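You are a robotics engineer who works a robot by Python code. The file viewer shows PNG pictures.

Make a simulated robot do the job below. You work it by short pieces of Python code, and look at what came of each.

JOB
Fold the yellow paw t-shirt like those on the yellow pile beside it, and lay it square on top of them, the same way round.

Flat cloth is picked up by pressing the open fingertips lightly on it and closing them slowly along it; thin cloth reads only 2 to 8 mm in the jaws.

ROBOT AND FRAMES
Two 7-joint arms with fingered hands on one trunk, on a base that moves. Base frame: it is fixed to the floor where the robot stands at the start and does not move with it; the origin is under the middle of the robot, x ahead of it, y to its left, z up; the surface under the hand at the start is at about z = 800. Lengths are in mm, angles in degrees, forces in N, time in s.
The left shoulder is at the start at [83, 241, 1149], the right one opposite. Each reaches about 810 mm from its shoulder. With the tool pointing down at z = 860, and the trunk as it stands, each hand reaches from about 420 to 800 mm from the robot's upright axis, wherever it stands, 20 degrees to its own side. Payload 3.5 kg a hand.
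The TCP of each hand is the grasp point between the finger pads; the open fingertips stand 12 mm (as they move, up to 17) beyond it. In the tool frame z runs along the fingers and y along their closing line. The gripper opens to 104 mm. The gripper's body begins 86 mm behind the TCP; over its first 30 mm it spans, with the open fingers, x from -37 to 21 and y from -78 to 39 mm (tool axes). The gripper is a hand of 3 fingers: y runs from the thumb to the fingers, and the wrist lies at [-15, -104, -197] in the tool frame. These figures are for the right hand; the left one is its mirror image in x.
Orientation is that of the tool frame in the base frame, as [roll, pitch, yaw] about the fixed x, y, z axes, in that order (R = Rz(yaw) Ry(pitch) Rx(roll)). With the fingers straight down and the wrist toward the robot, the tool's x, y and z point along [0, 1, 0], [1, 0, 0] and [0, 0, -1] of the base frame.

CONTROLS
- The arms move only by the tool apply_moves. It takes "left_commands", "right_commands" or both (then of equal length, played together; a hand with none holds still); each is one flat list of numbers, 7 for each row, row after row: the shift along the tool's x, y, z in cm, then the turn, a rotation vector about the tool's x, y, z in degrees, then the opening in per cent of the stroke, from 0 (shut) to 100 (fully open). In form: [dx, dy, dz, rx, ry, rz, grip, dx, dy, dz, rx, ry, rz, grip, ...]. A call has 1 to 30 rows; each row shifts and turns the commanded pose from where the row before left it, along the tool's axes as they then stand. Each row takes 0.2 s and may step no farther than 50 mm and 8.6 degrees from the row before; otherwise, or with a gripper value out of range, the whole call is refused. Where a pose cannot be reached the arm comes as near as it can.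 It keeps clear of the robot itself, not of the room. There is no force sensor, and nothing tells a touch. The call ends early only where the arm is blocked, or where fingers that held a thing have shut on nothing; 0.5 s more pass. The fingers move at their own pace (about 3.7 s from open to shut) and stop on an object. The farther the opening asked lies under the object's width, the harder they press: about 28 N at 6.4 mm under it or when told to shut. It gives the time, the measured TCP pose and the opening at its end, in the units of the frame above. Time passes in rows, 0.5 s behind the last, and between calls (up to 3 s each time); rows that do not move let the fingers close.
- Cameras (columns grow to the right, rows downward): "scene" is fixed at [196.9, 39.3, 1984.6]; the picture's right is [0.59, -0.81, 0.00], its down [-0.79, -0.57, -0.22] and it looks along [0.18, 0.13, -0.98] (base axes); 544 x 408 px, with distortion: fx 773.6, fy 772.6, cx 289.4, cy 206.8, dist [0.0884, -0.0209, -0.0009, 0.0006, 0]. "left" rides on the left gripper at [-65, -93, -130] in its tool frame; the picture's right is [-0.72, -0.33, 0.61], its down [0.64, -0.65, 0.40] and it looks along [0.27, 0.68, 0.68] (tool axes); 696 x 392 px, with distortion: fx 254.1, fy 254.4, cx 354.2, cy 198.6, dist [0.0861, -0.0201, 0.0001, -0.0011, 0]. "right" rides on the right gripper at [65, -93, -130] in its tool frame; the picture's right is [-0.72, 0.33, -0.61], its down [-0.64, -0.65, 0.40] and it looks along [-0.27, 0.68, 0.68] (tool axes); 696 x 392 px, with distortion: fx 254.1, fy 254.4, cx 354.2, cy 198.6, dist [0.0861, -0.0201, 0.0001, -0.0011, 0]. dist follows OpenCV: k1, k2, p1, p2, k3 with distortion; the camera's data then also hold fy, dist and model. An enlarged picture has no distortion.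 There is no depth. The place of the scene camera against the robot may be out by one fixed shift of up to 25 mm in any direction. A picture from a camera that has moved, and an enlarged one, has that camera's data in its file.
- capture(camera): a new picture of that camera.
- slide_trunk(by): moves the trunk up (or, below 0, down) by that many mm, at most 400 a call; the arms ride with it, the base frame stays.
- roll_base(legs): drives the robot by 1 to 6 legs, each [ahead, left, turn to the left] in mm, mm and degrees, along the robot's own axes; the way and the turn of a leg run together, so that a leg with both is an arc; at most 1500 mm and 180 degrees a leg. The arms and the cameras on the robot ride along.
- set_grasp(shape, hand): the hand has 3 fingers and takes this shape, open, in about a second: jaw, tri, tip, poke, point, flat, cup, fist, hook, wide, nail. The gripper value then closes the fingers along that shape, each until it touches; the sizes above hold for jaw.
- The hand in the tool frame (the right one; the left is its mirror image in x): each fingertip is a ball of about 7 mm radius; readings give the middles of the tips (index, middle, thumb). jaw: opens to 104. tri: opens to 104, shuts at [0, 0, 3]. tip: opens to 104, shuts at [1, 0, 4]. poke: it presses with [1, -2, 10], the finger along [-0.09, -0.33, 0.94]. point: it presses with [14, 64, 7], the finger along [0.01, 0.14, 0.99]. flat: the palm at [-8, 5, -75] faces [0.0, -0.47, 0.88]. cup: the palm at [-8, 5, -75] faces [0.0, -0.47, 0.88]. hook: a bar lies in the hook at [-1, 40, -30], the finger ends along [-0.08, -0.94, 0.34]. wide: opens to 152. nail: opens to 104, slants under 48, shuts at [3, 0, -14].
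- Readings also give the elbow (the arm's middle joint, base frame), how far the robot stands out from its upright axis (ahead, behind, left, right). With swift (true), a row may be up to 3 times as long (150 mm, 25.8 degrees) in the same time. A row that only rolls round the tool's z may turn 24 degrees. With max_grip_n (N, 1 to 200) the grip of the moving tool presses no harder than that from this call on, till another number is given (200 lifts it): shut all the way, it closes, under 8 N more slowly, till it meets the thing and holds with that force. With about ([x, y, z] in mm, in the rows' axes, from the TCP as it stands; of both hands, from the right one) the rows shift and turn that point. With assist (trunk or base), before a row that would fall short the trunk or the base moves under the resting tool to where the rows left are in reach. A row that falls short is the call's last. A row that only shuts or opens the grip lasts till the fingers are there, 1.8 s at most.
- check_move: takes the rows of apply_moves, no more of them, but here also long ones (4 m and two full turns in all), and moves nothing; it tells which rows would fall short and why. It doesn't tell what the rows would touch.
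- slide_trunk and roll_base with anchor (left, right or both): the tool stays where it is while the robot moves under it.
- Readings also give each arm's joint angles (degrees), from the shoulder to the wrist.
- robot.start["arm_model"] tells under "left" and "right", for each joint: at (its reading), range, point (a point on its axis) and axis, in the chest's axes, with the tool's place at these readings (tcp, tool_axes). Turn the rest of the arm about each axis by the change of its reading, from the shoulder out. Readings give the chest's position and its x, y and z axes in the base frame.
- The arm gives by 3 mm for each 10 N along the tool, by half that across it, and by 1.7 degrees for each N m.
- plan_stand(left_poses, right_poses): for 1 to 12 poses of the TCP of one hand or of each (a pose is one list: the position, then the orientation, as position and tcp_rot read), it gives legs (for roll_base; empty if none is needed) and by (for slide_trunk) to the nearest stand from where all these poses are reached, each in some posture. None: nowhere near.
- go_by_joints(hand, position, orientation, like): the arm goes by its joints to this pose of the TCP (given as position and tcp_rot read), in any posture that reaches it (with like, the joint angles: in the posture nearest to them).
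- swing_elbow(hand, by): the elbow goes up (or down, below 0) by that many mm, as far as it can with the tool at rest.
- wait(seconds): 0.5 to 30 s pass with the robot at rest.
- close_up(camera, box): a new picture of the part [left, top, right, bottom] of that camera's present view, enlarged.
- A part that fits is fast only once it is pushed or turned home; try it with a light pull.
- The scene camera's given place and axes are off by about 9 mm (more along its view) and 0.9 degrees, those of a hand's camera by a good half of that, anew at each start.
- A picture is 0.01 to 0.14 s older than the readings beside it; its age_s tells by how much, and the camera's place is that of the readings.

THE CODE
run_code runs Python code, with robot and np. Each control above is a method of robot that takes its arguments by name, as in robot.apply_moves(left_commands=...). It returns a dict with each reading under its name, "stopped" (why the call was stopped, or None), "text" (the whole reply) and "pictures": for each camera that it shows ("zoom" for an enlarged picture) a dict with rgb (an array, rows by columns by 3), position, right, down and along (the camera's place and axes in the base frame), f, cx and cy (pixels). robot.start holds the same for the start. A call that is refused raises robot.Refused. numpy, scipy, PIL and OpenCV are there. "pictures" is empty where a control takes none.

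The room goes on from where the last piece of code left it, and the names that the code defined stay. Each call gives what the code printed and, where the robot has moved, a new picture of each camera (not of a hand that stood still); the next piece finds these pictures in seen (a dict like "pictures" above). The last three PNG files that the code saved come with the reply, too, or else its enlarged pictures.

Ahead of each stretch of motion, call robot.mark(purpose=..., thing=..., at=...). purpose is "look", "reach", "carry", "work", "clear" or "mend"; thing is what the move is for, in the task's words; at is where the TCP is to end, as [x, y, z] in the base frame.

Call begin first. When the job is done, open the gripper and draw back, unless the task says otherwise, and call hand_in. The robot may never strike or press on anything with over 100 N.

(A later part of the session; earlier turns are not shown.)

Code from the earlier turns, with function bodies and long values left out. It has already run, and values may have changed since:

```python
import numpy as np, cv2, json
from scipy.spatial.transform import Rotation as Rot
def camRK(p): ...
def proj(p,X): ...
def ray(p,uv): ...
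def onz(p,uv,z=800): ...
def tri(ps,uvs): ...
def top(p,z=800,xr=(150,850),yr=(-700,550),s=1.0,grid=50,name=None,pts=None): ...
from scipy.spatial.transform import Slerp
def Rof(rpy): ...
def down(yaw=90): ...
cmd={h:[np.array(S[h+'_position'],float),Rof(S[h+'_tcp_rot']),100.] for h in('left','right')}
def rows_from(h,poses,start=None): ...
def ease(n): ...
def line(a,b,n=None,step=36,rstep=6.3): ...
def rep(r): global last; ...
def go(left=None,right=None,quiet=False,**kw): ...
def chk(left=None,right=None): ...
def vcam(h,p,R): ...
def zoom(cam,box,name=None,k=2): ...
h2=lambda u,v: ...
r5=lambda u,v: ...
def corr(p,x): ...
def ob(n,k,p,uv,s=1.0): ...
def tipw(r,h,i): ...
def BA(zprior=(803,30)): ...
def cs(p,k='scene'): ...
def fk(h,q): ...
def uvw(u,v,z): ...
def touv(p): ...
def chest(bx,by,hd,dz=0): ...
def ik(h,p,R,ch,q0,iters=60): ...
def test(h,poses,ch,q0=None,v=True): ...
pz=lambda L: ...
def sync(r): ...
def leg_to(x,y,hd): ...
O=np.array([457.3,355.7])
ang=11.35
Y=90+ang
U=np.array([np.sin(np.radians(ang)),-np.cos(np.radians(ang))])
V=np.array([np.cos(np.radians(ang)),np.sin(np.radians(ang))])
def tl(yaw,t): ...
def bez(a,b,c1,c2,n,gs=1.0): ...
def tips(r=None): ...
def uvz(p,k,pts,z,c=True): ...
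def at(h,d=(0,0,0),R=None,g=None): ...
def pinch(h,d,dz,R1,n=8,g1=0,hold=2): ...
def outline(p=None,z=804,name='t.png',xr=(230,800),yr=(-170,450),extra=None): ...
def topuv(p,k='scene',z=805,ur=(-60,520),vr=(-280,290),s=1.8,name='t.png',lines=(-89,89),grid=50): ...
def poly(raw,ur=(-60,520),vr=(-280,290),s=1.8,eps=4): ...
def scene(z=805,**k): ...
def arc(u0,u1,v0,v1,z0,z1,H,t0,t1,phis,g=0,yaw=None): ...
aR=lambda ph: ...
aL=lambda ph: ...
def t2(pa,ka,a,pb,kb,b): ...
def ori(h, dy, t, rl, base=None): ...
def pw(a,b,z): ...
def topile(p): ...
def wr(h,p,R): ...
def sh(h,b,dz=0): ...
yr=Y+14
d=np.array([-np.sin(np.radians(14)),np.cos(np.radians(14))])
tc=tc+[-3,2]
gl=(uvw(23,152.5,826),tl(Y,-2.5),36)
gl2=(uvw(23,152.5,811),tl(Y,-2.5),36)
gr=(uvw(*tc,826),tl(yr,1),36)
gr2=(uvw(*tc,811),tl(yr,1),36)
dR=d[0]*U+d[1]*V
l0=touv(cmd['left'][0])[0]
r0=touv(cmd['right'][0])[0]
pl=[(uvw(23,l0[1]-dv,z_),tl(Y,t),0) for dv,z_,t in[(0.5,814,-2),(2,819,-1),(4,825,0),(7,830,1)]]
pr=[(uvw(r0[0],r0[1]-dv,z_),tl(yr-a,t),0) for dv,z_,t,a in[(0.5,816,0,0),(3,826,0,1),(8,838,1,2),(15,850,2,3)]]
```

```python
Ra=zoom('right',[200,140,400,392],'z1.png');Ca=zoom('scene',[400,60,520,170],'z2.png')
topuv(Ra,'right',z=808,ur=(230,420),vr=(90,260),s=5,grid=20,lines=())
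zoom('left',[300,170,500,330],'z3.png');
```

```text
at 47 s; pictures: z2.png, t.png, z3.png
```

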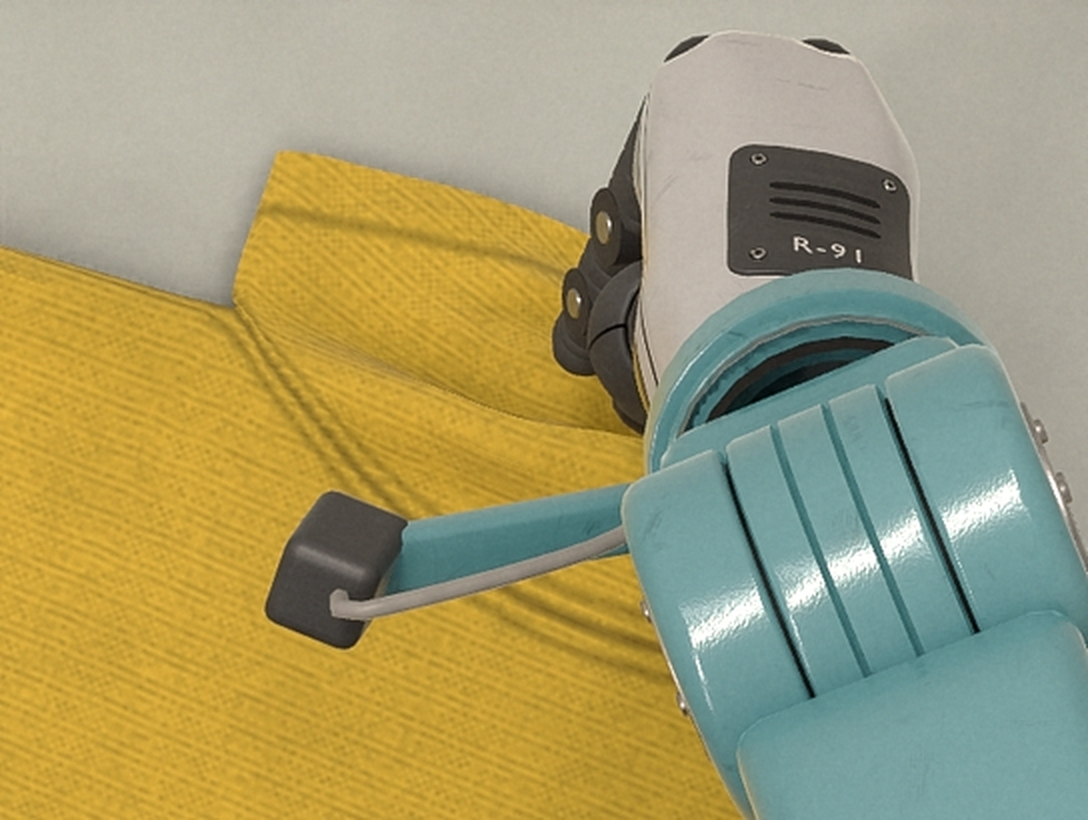

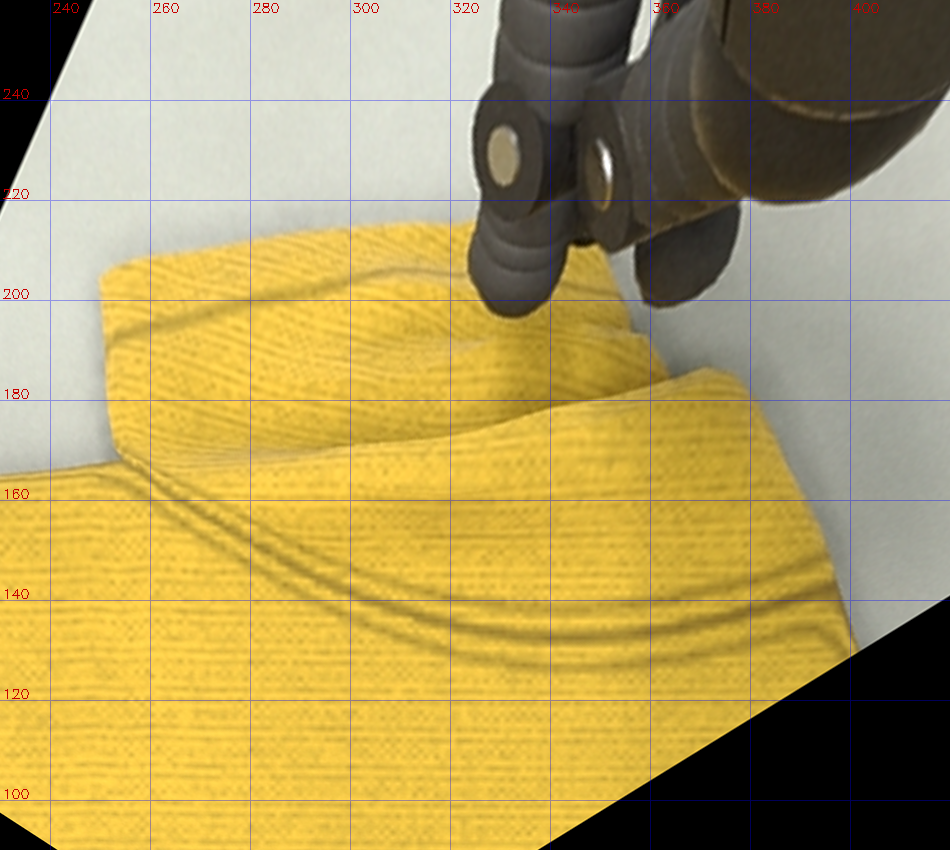

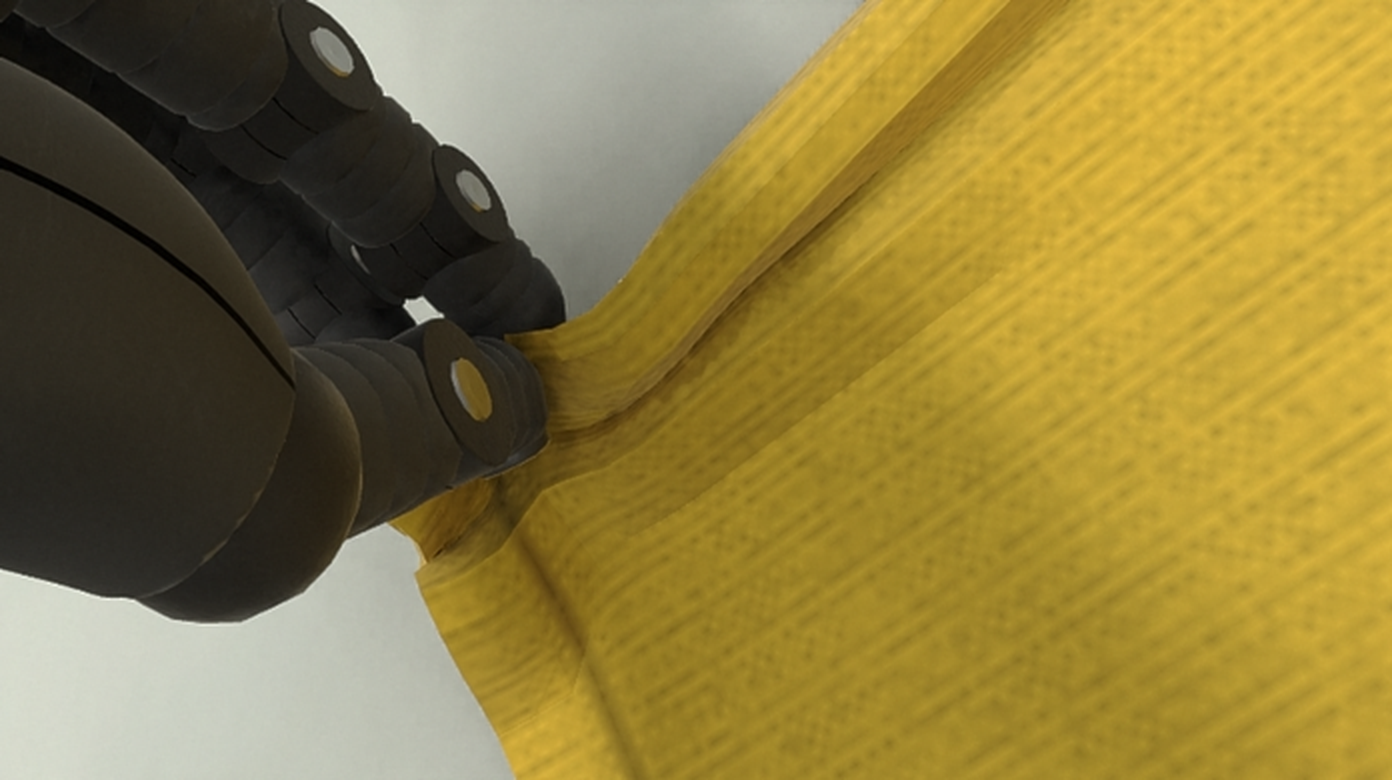

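```python
def fpose(fu,fv,fz,yaw,t,g,half=28.3):  # pose from the place of the middle between index and middle fingertips (right hand)
    R=tl(yaw,t);return (uvw(fu,fv,fz)-R.apply([-2.5,half,4.1]),R,g)
yr=Y+12
a=fpose(329,206,832,yr,-3,41)
pr=line(cmd['right'],a,7)
pr+=[fpose(329,206,820,yr,-3,41),fpose(329,206,812,yr,-3,41),fpose(329,206.5,809,yr,-3,41)]
pr+=[fpose(329-8*f,206.5+37*f,809,yr,-3+2*f,41) for f in(0.12,0.33,0.57,0.8,0.95)]
pr+=[fpose(321,243.5,809,yr,2,41),fpose(321,243.5,809,yr,4,41)]
r=chk(None,pr)
if 'every row' in r['text']:
    robot.mark(purpose='mend',thing='far sleeve of the yellow paw t-shirt',at=list(pr[-1][0]))
    r=go(None,pr);tips()
    zoom('right',[200,150,430,340],'z2.png');
```

```text
every row is in reach
right fingertips at the last pose, as now bent (base frame): [[729.0, 90.0, 807.0], [732.0, 68.0, 813.0], [740.0, 82.0, 815.0]]
t 50.6 stopped None
  left [583.6, 357.8, 830.6] [178.8, -0.1, 101.5] w 0.2 err [-0.3  0.1  0.6] q [66.6, 15.2, -58.8, 75.2, 24.8, -73.4, 49.0] elb [236.0, 494.0, 997.0]
  right [732.5, 80.2, 815.7] [176.0, 0.0, 113.2] w 43.7 err [0.5 0.3 4.6] q [90.0, 20.7, -104.1, 42.2, 83.6, -31.4, 19.3] elb [395.0, -103.0, 1091.0]
  base [-30.2, 131.7, 12.4] chest [27.4, 146.6, 1152.4]
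  left [[30.1, 131.8, 826.9], [11.6, 130.3, 827.7], [22.4, 121.3, 829.7]] [[-7.3, 7.5, 3.8], [11.2, 6.0, 3.0], [0.4, -3.0, 0.8]]
  right [[313.0, 242.0, 813.6], [328.9, 246.1, 814.0], [330.7, 186.9, 810.3]] [[5.6, 27.9, 4.1], [-10.8, 28.7, 3.7], [-0.4, -29.7, 3.3]]
at 51 s; pictures: scene, right, z2.png
```

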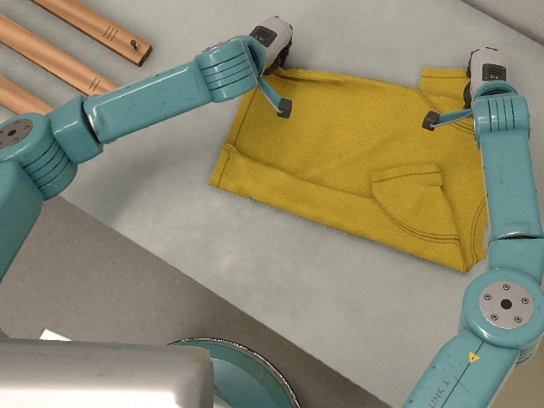

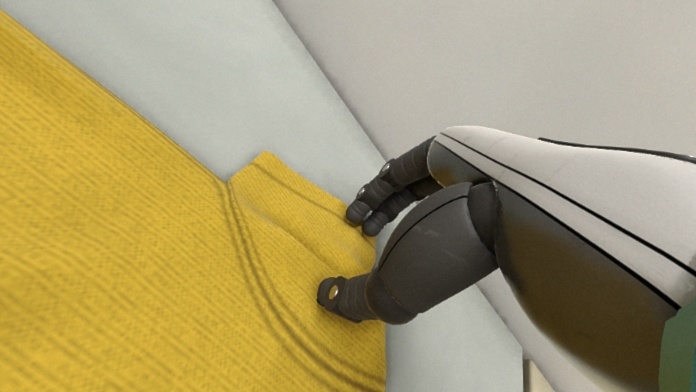

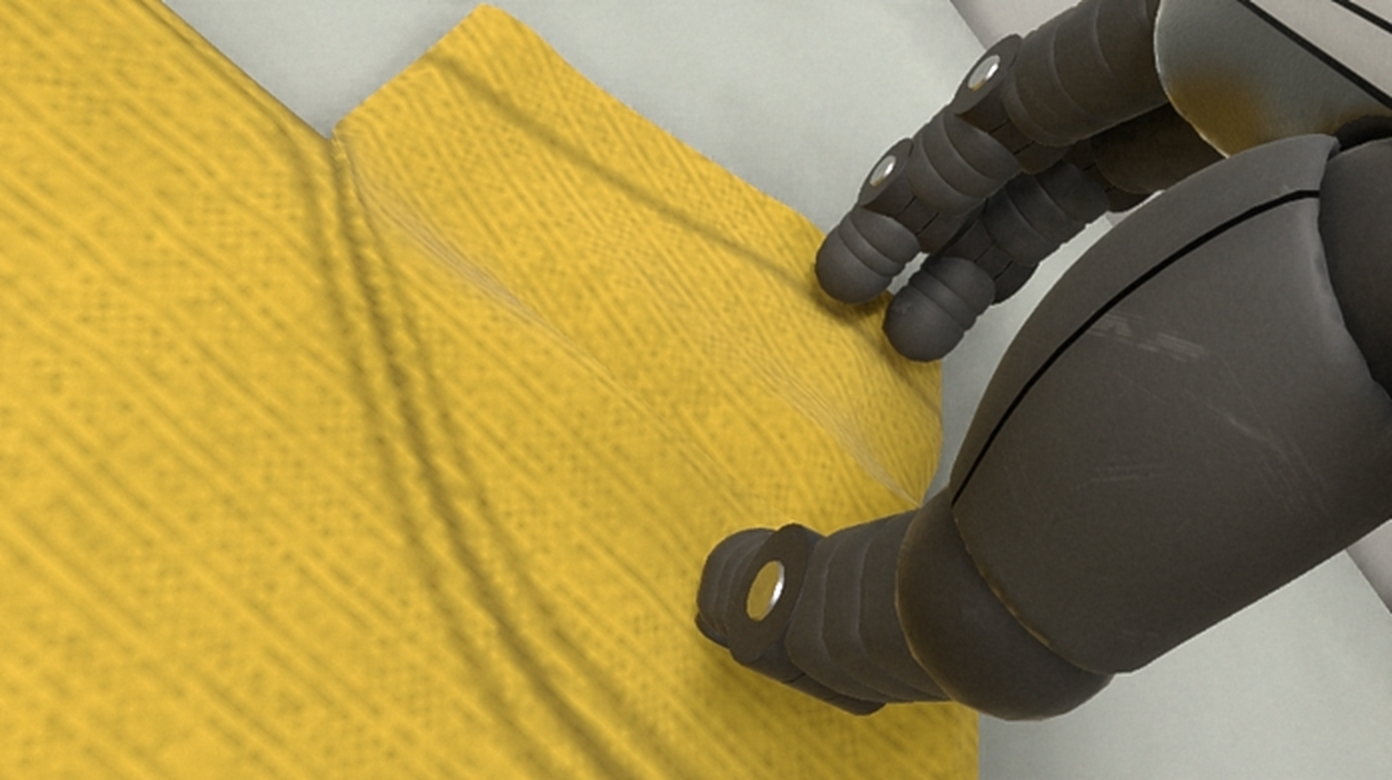

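```python
scene(z=806);
Ra=zoom('right',[200,140,400,392],'z1.png')
topuv(Ra,'right',z=808,ur=(230,420),vr=(110,280),s=5,grid=20,lines=(),name='t2.png');
```

```text
[[306, 251], [242, 226], [247, 193], [244, 188], [147, 169], [56, 143], [39, 134], [28, 135], [23, 121], [14, 113], [7, 113], [9, 107], [51, 89], [59, 93], [68, 89], [73, 82], [77, 63], [75, 61], [59, 58], [52, 66], [10, 89], [-3, 70], [3, -19], [1, -24], [8, -89], [65, -85], [79, -80], [192, -75], [273, -66], [407, -57], [426, -52], [442, -19], [436, -14], [428, 2], [423, 37], [374, 132], [366, 137], [356, 151], [355, 158], [349, 163], [351, 165], [344, 179], [332, 174], [323, 162], [295, 141], [293, 134], [276, 136], [275, 162], [281, 164], [280, 167], [296, 167], [326, 191], [314, 216], [318, 235], [316, 242], [308, 243]]
at 51 s; pictures: t.png, z1.png, t2.png
```

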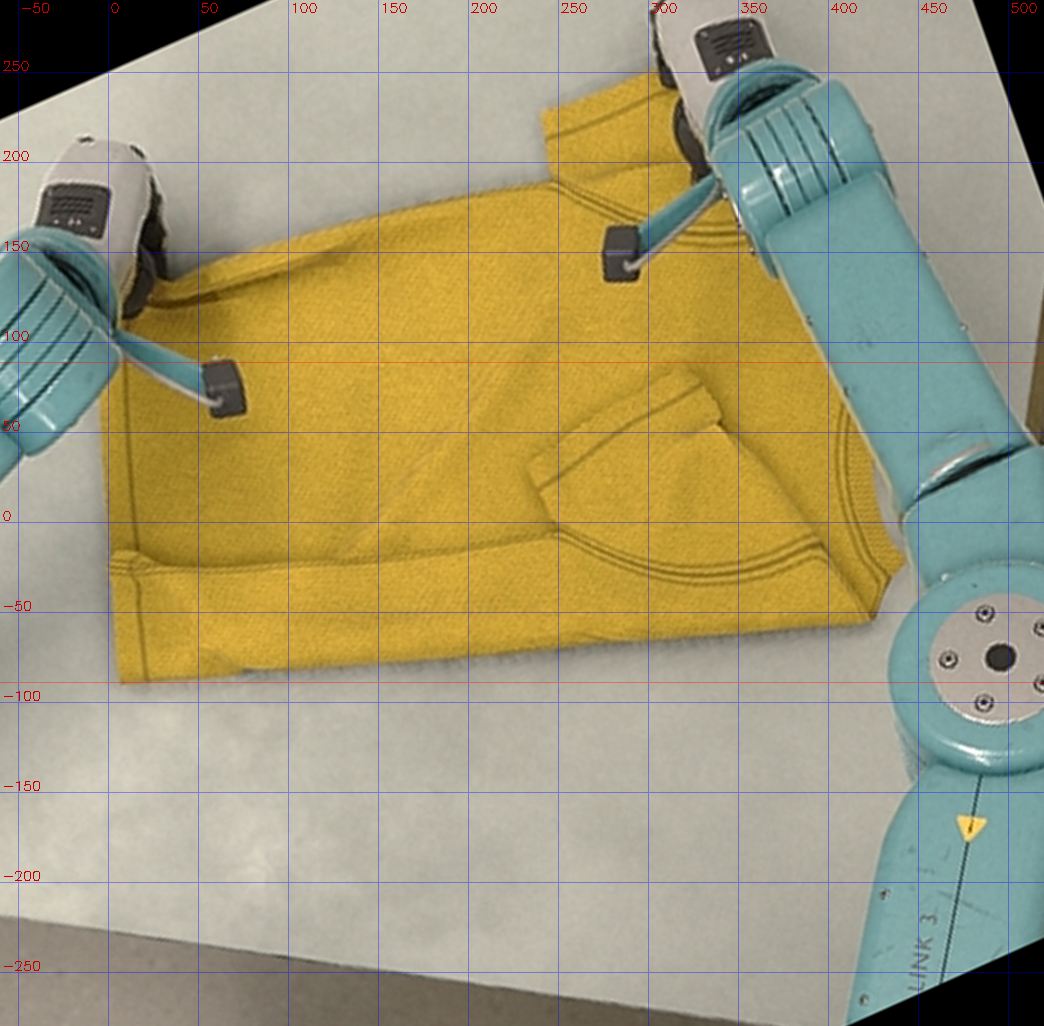

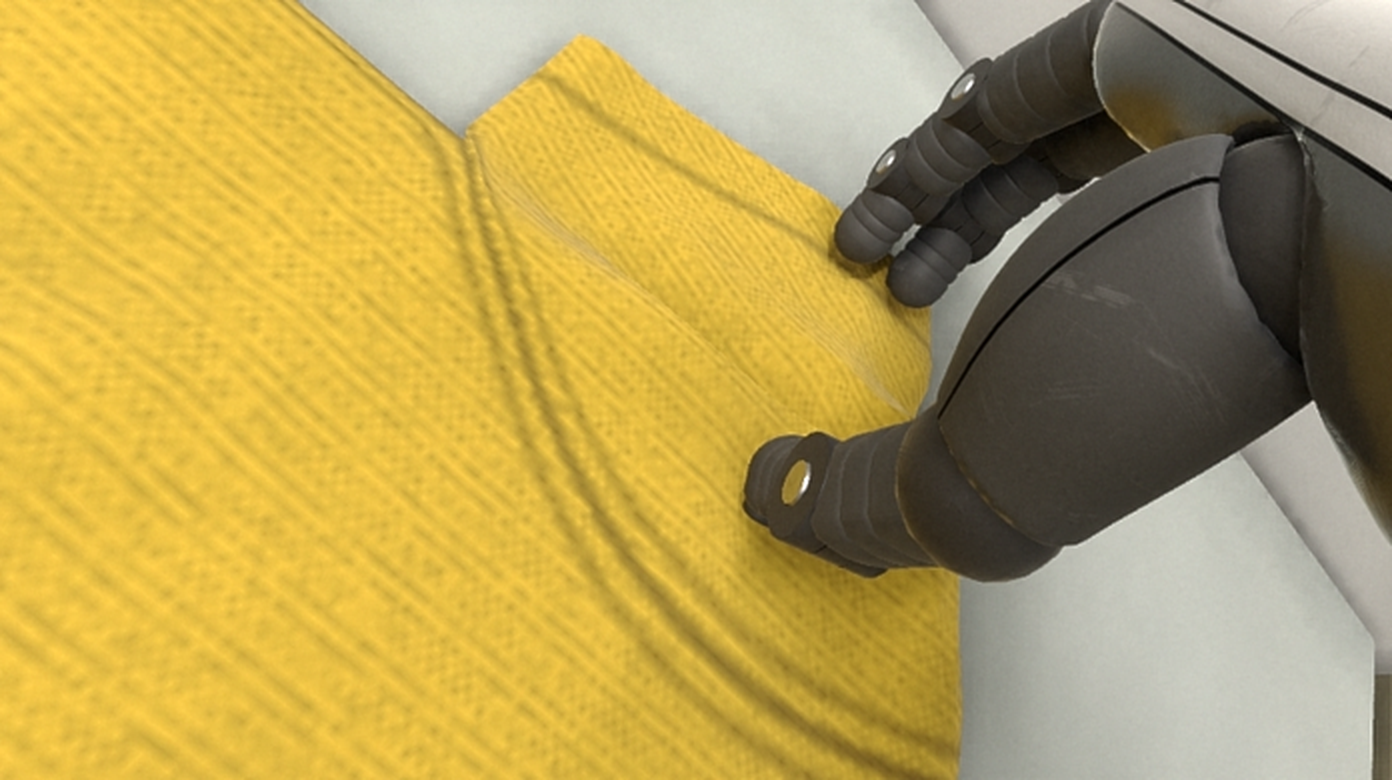

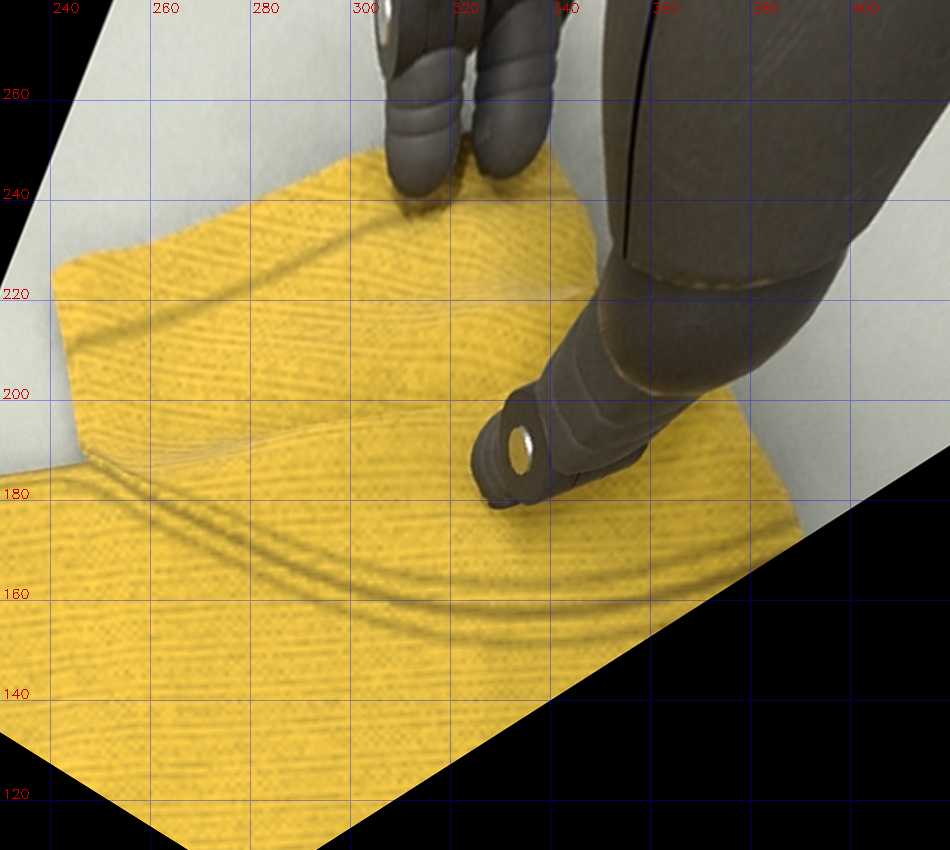

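```python
p,R,g=cmd['right'];dR=R.apply([0,1,0]);dR=dR[:2]/np.linalg.norm(dR[:2])
R1=tl(yr,1.3)
pr=[(np.r_[p[:2],811.3],R1,41)]
for i in range(1,10): pr.append((np.r_[p[:2]-dR*22*i/9,811.3-0.8*i/9],tl(yr,1.3+2*i/9),41*(1-i/9)))
pr+=[pr[-1]]*2
robot.mark(purpose='mend',thing='far sleeve of the yellow paw t-shirt',at=list(pr[-1][0]))
r=go(None,pr,max_grip_n=10);tips()
zoom('right',[230,170,430,330],'z2.png');
```

```text
t 53.3 stopped None
  left [583.9, 357.8, 830.5] [178.8, -0.1, 101.5] w 0.2 err [0.  0.1 0.5] q [66.6, 15.3, -58.8, 75.3, 24.8, -73.5, 49.0] elb [236.0, 494.0, 997.0]
  right [712.7, 71.7, 812.9] [176.8, -0.3, 113.3] w 12.2 err [0.9 0.5 2.4] q [93.2, 25.8, -110.0, 53.5, 78.9, -30.2, 29.9] elb [394.0, -131.0, 1105.0]
  base [-30.2, 131.7, 12.4] chest [28.1, 146.6, 1152.0]
  left [[30.1, 132.1, 826.8], [11.6, 130.6, 827.6], [22.5, 121.6, 829.6]] [[-7.3, 7.5, 3.8], [11.2, 6.0, 3.0], [0.4, -3.0, 0.8]]
  right [[321.0, 203.6, 810.0], [336.5, 207.7, 811.0], [329.1, 186.4, 810.9]] [[5.6, 10.3, 3.5], [-10.4, 11.2, 2.5], [1.3, -8.1, 1.6]]
at 53 s; pictures: scene, right, z2.png
```

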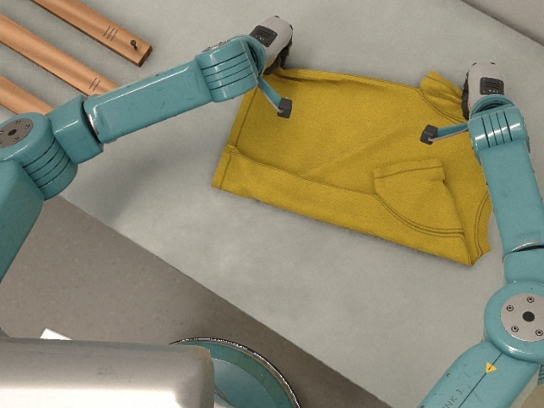

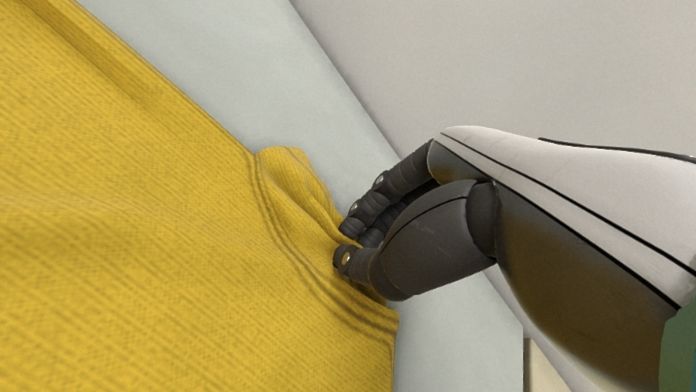

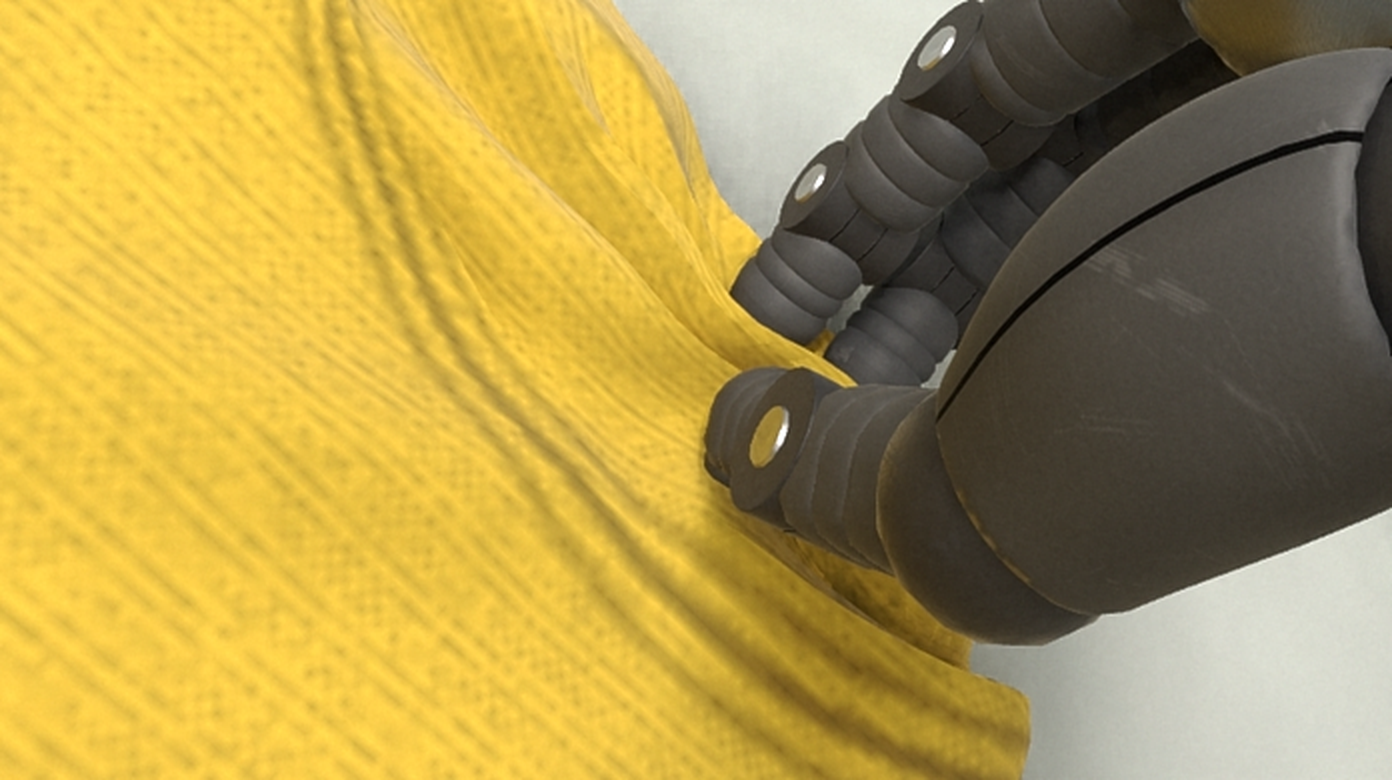

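```python
p=scene(z=806)
lw=cmd['left'][0].copy();rw=cmd['right'][0].copy();print(touv(lw),touv(rw))
```

```text
[[444, -7], [431, 14], [423, 56], [388, 107], [368, 123], [346, 154], [341, 155], [301, 118], [299, 112], [282, 113], [281, 138], [290, 144], [298, 142], [337, 173], [328, 177], [319, 192], [314, 213], [261, 227], [253, 223], [247, 194], [244, 192], [152, 173], [55, 143], [38, 134], [26, 135], [23, 122], [15, 114], [8, 113], [7, 109], [55, 90], [61, 93], [72, 88], [77, 64], [74, 61], [59, 58], [57, 63], [10, 89], [-3, 71], [3, -26], [13, -89], [71, -84], [82, -79], [101, -80], [227, -66], [275, -58], [416, -44], [428, -41]]
[[ 23.  124.5]] [[329.05771922 193.56707566]]
at 53 s; pictures: t.png
```

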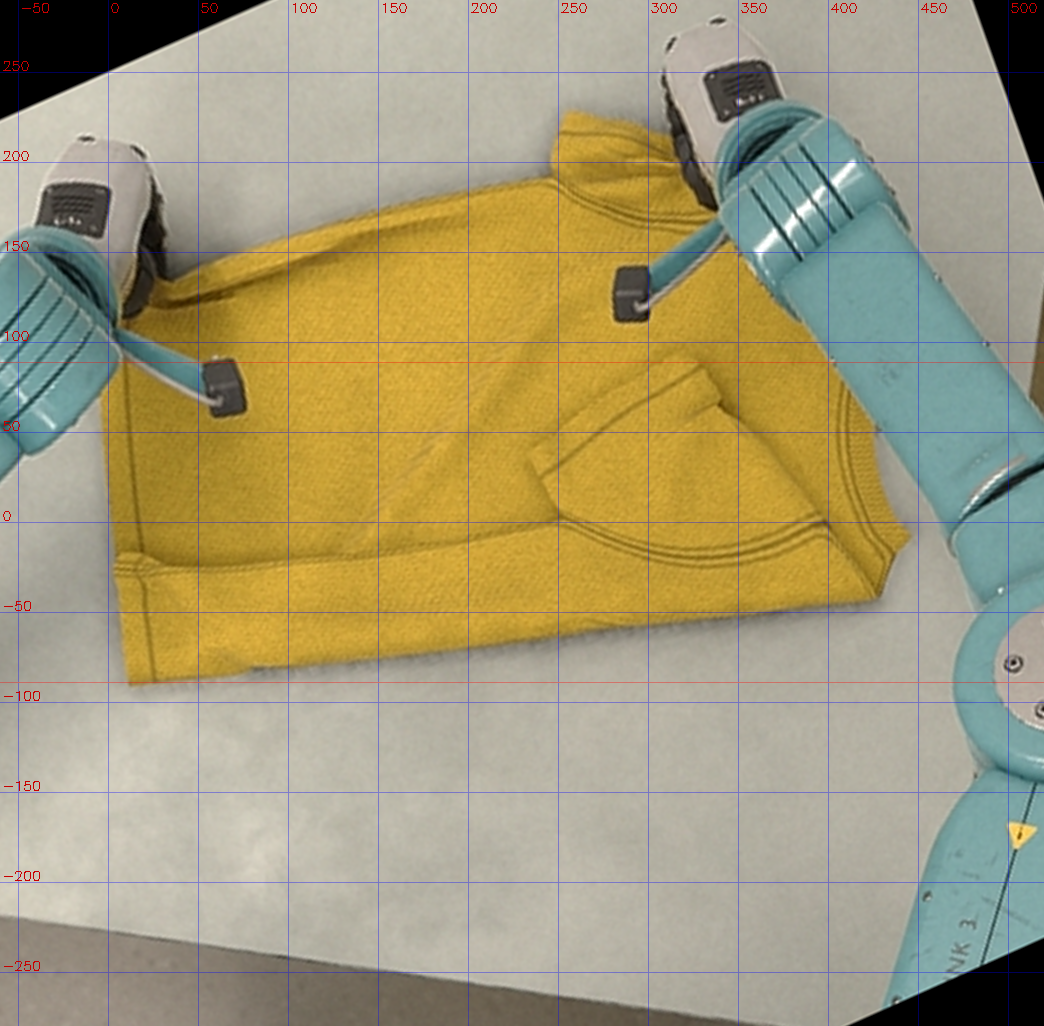

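```python
def setframe(o,a):
    global O,ang,Y,U,V
    O=np.array(o[:2],float);ang=a;Y=90+a
    U=np.array([np.sin(np.radians(a)),-np.cos(np.radians(a))]);V=np.array([np.cos(np.radians(a)),np.sin(np.radians(a))])
setframe(uvw(2,-2,0),17.85)
l0=touv(cmd['left'][0])[0];r0=touv(cmd['right'][0])[0];print(l0,r0)
def sl_R(a,b,f): return Slerp([0,1],Rot.concatenate([a,b]))(min(1,max(0,f)))
phs=[6,15,28,44,62,82,102,122,140,156,169,180]
pr=[];pl=[]
for ph in phs:
    c=(1-np.cos(np.radians(ph)))/2;s=np.sin(np.radians(ph))
    pr.append((uvw(r0[0]-3*c,r0[1]+(20-r0[1])*c,811+(828-811)*c+52*s),sl_R(cmd['right'][1],tl(Y-3,18),ph/180),0))
    ph2=max(ph,30);c2=(1-np.cos(np.radians(ph2)))/2;c0=(1-np.cos(np.radians(30)))/2;f=(c2-c0)/(1-c0)
    pl.append((uvw(l0[0]+(23-l0[0])*min(1,1.5*f),l0[1]+(48-l0[1])*f,811+10*c2+37*np.sin(np.radians(ph2))),sl_R(cmd['left'][1],tl(Y+1,20),(ph2-30)/150),0))
r=chk(pl,pr)
if 'every row' in r['text']:
    robot.mark(purpose='work',thing='fold the far side of the yellow paw t-shirt over its back',at=list(pr[-1][0]))
    r=go(pl,pr);tips()
    scene(z=808,vr=(-160,220),s=2.2)
```

```text
[ 35.18521551 123.30957225] [347.09416647 157.28595737]
every row is in reach
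left fingertips at the last pose, as now bent (base frame): [[518.0, 342.0, 820.0], [511.0, 359.0, 820.0], [506.0, 345.0, 819.0]]
right fingertips at the last pose, as now bent (base frame): [[589.0, 41.0, 828.0], [595.0, 24.0, 829.0], [573.0, 31.0, 825.0]]
t 56.3 stopped None
  left [509.0, 345.9, 821.4] [159.9, 0.0, 108.7] w 0.2 err [ 0.5 -0.3  0.4] q [52.5, 24.1, -66.7, 104.7, -6.2, -82.3, 73.7] elb [173.0, 525.0, 945.0]
  right [580.7, 32.7, 828.7] [162.0, -0.3, 104.8] w 10.5 err [0.5 0.8 0.7] q [88.6, 52.9, -108.3, 111.3, 10.1, -53.4, 94.0] elb [338.0, -262.1, 1099.0]
  base [-30.2, 131.7, 12.4] chest [28.4, 146.6, 1151.7]
  left [[30.6, 56.9, 820.4], [12.1, 54.9, 820.6], [23.1, 45.9, 819.6]] [[-7.3, 7.5, 3.8], [11.2, 6.0, 3.0], [0.4, -3.0, 0.8]]
  right [[338.0, 30.2, 828.8], [354.3, 30.8, 828.2], [343.5, 13.5, 825.7]] [[6.0, 8.8, 2.8], [-10.2, 10.0, 3.7], [-0.4, -7.7, 0.6]]
[[25, 90], [32, 86], [31, 81], [33, 82], [33, 75], [35, 73], [34, 65], [37, 59], [40, 58], [31, 57], [35, 46], [64, 38], [32, 38], [28, 40], [34, 30], [35, 22], [28, 11], [27, 13], [22, -10], [23, -32], [67, -55], [75, -53], [84, -55], [93, -82], [85, -86], [91, -86], [90, -89], [257, -88], [265, -86], [269, -77], [270, -79], [274, -76], [286, -80], [285, -78], [333, -57], [336, -30], [333, -13], [328, -4], [333, 12], [331, 35], [333, 63], [342, 71], [341, 68], [353, 72], [358, 81], [375, 78], [376, 70], [383, 64], [391, 50], [392, 4], [410, -34], [412, -48], [408, -59], [418, -73], [420, -83], [430, -65], [439, -56], [431, -44], [426, -28], [425, 2], [432, 35], [442, 50], [434, 59], [425, 79], [379, 83], [366, 80], [353, 85], [205, 87], [79, 92], [30, 92], [30, 89]]
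at 56 s; pictures: scene, right, left, t.png
```

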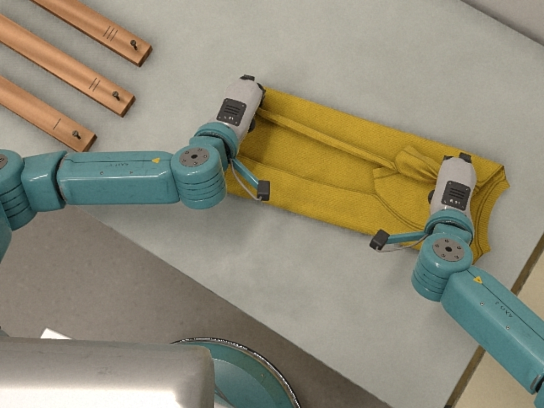

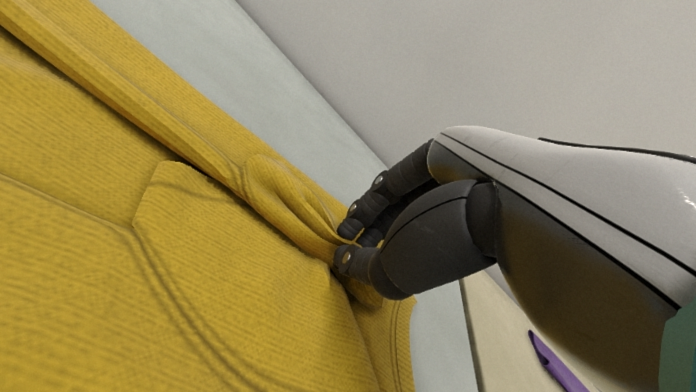

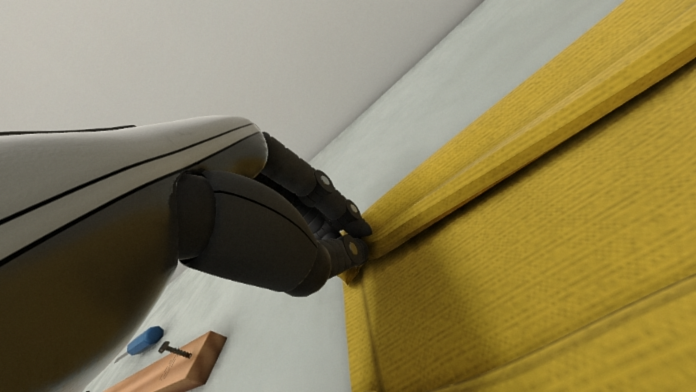

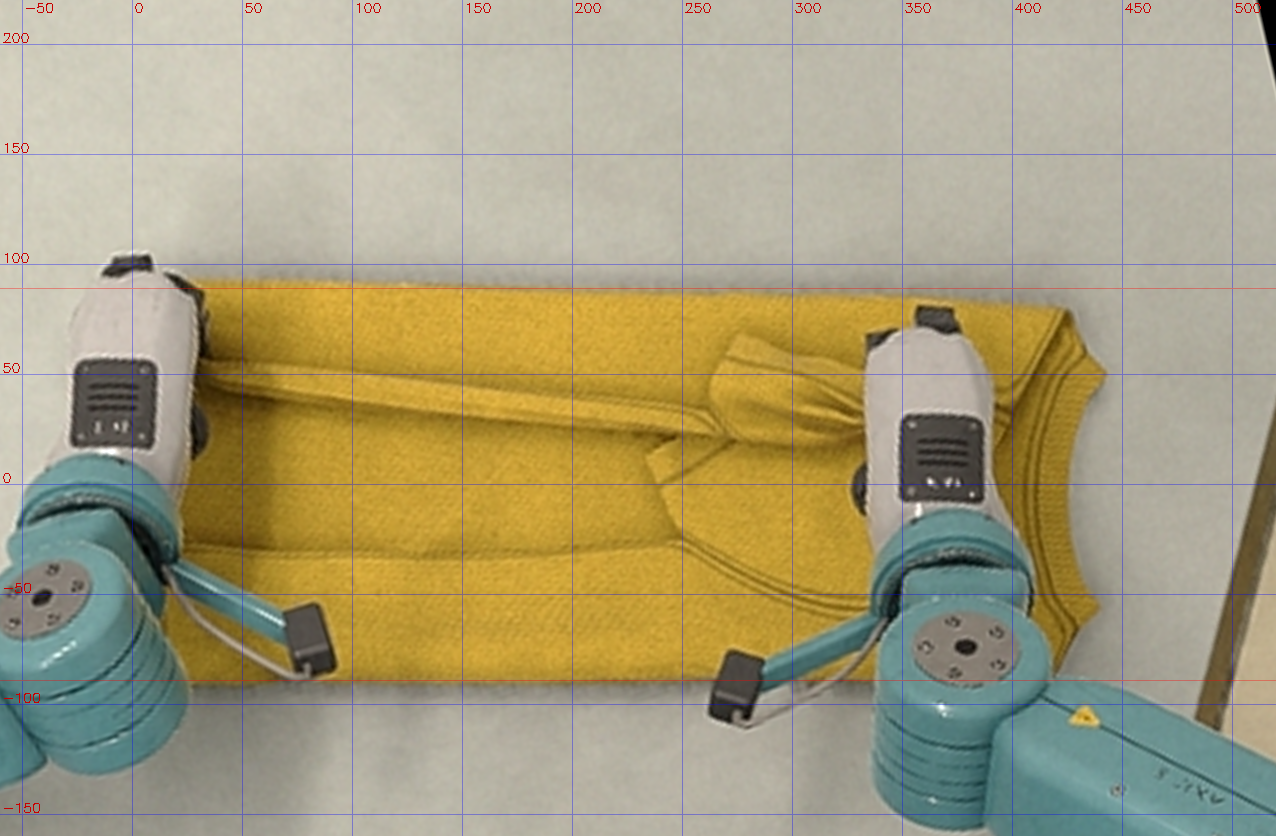

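```python
robot.mark(purpose='clear',thing='far side of the yellow paw t-shirt',at=list(uvw(343,5,852)))
pl=[(uvw(23,v,z_),tl(Y+1,t),g) for v,z_,t,g in[(44,821,20,0),(41,821,20,0),(38,823,18,8),(34,825,15,16),(30,827,12,24),(26,831,9,30),(22,839,6,30),(19,849,4,30),(18,856,3,30)]]
pr=[(uvw(344,v,z_),tl(Y-3,t),g) for v,z_,t,g in[(20,828,18,0),(20,828,18,0),(19,829,17,14),(16,831,14,20),(12,833,11,26),(8,836,8,32),(5,842,6,32),(4,850,4,32),(4,856,3,32)]]
r=go(pl,pr);tips()
scene(z=808,vr=(-160,220),s=2.2);Ra=zoom('right',[130,120,420,340],'z1.png');zoom('left',[300,170,560,350],'z2.png');
```

```text
t 58.6 stopped None
  left [480.3, 337.2, 856.5] [177.0, 0.0, 108.6] w 29.8 err [0.4 0.2 0.5] q [58.3, 22.4, -59.0, 107.5, 16.6, -95.9, 65.5] elb [198.0, 523.0, 968.0]
  right [565.6, 26.8, 856.0] [177.1, 0.0, 104.8] w 31.7 err [ 0.6 -0.3  0. ] q [101.0, 51.6, -110.9, 109.8, 42.2, -54.2, 76.4] elb [348.0, -256.0, 1142.0]
  base [-30.2, 131.7, 12.4] chest [28.4, 146.5, 1152.1]
  left [[28.7, 40.8, 854.0], [11.7, 41.5, 853.3], [23.5, -4.7, 852.2]] [[-6.1, 22.1, 3.7], [10.9, 23.0, 4.4], [-0.3, -23.3, 3.1]]
  right [[339.3, 28.6, 854.1], [356.7, 28.5, 853.0], [343.5, -19.0, 852.3]] [[6.5, 23.7, 3.1], [-10.9, 24.4, 4.2], [-0.2, -23.7, 2.5]]
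[[25, 89], [27, 57], [23, 52], [19, 52], [17, 42], [25, 34], [26, 23], [20, 8], [20, -2], [10, -2], [10, -7], [59, -29], [64, -25], [76, -30], [82, -56], [65, -61], [25, -39], [5, -23], [4, -27], [12, -42], [13, -50], [0, -71], [2, -90], [54, -90], [72, -86], [90, -90], [194, -90], [262, -87], [343, -87], [338, -79], [337, -70], [347, -44], [344, -41], [325, -54], [287, -71], [285, -75], [268, -70], [271, -54], [270, -52], [275, -41], [280, -42], [281, -40], [293, -45], [343, -23], [342, -13], [335, -1], [333, 15], [340, 25], [337, 67], [339, 78], [342, 80], [341, 85], [44, 90], [28, 89], [26, 81]]
at 59 s; pictures: scene, right, left, t.png, z1.png, z2.png
```

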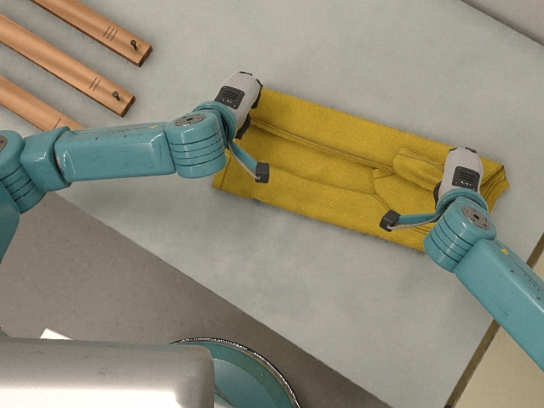

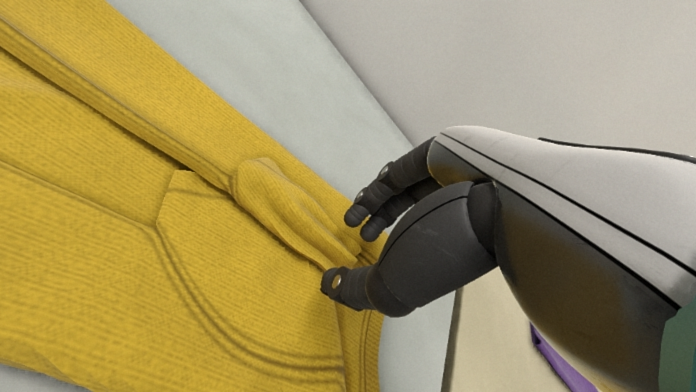

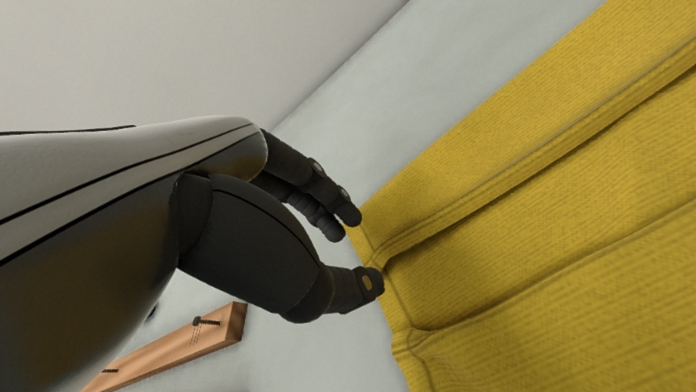

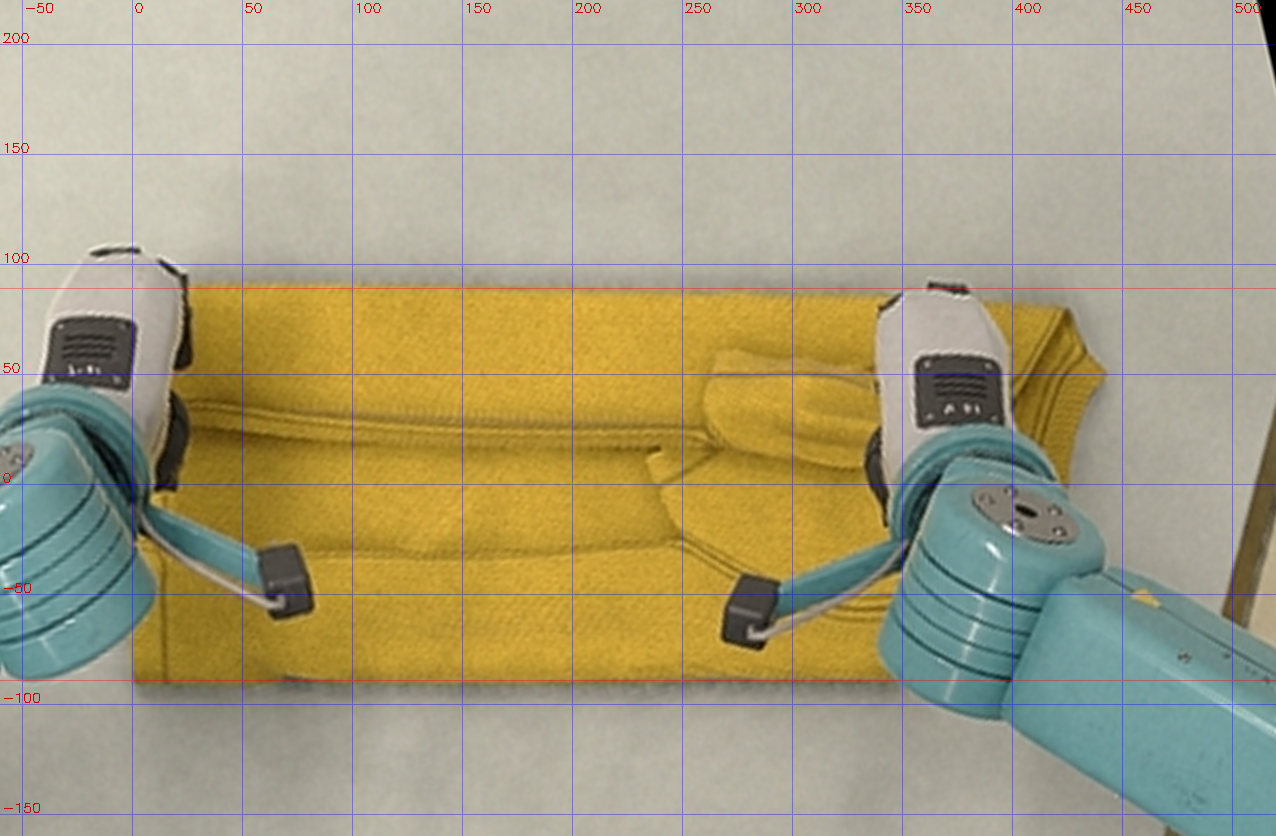

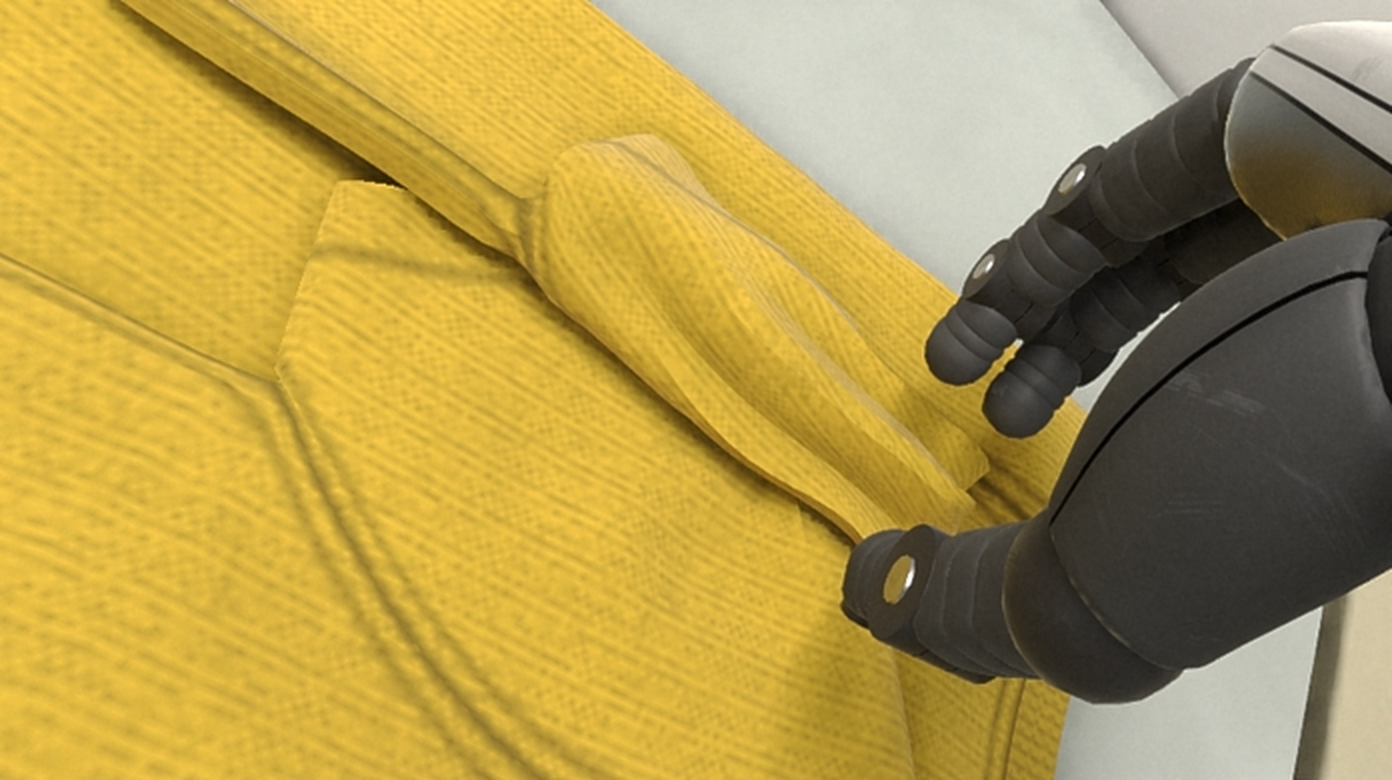

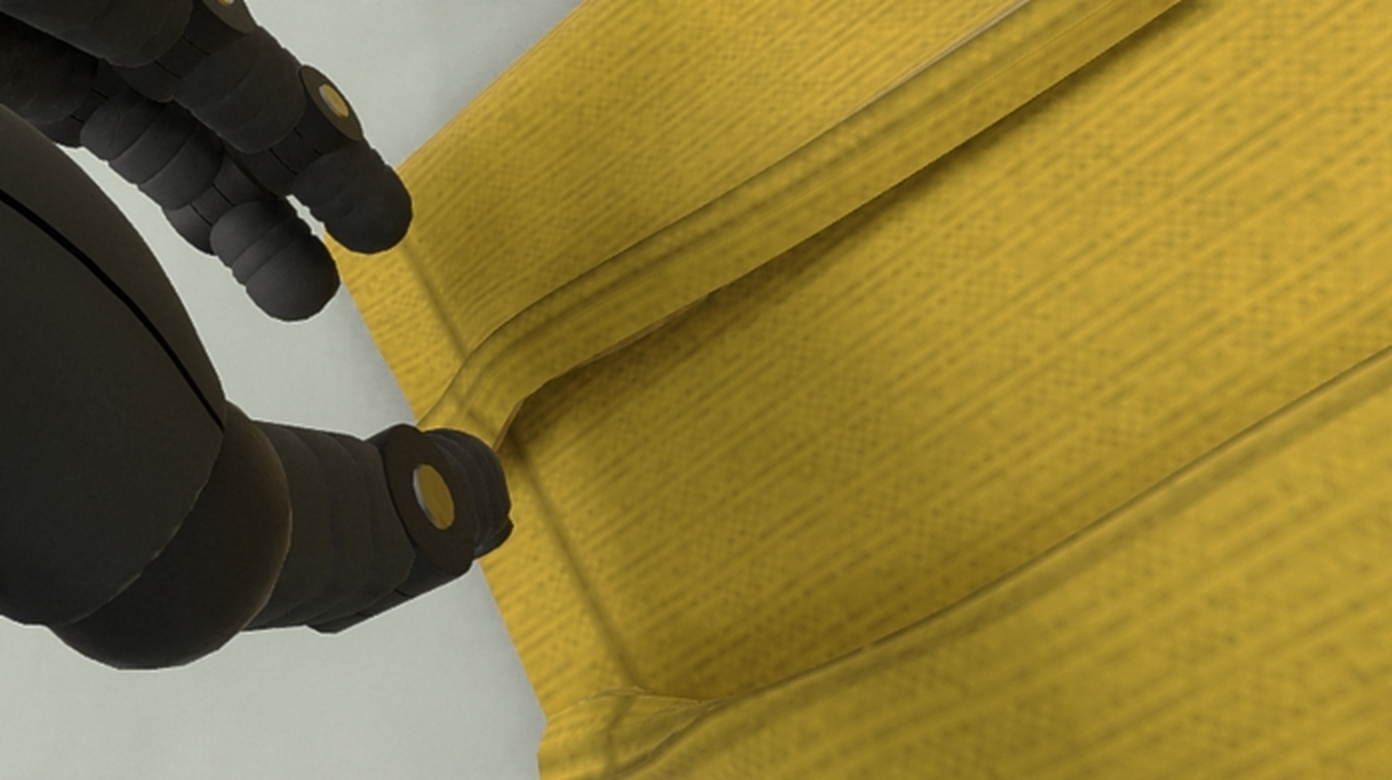

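```python
Ca=zoom('scene',[370,125,470,215],'z1.png')
Rb=zoom('right',[215,140,385,290],'z2.png')
topuv(Rb,'right',z=820,ur=(240,400),vr=(-30,100),s=6,grid=10,lines=(),name='t2.png');
```

```text
at 59 s; pictures: z1.png, z2.png, t2.png
```

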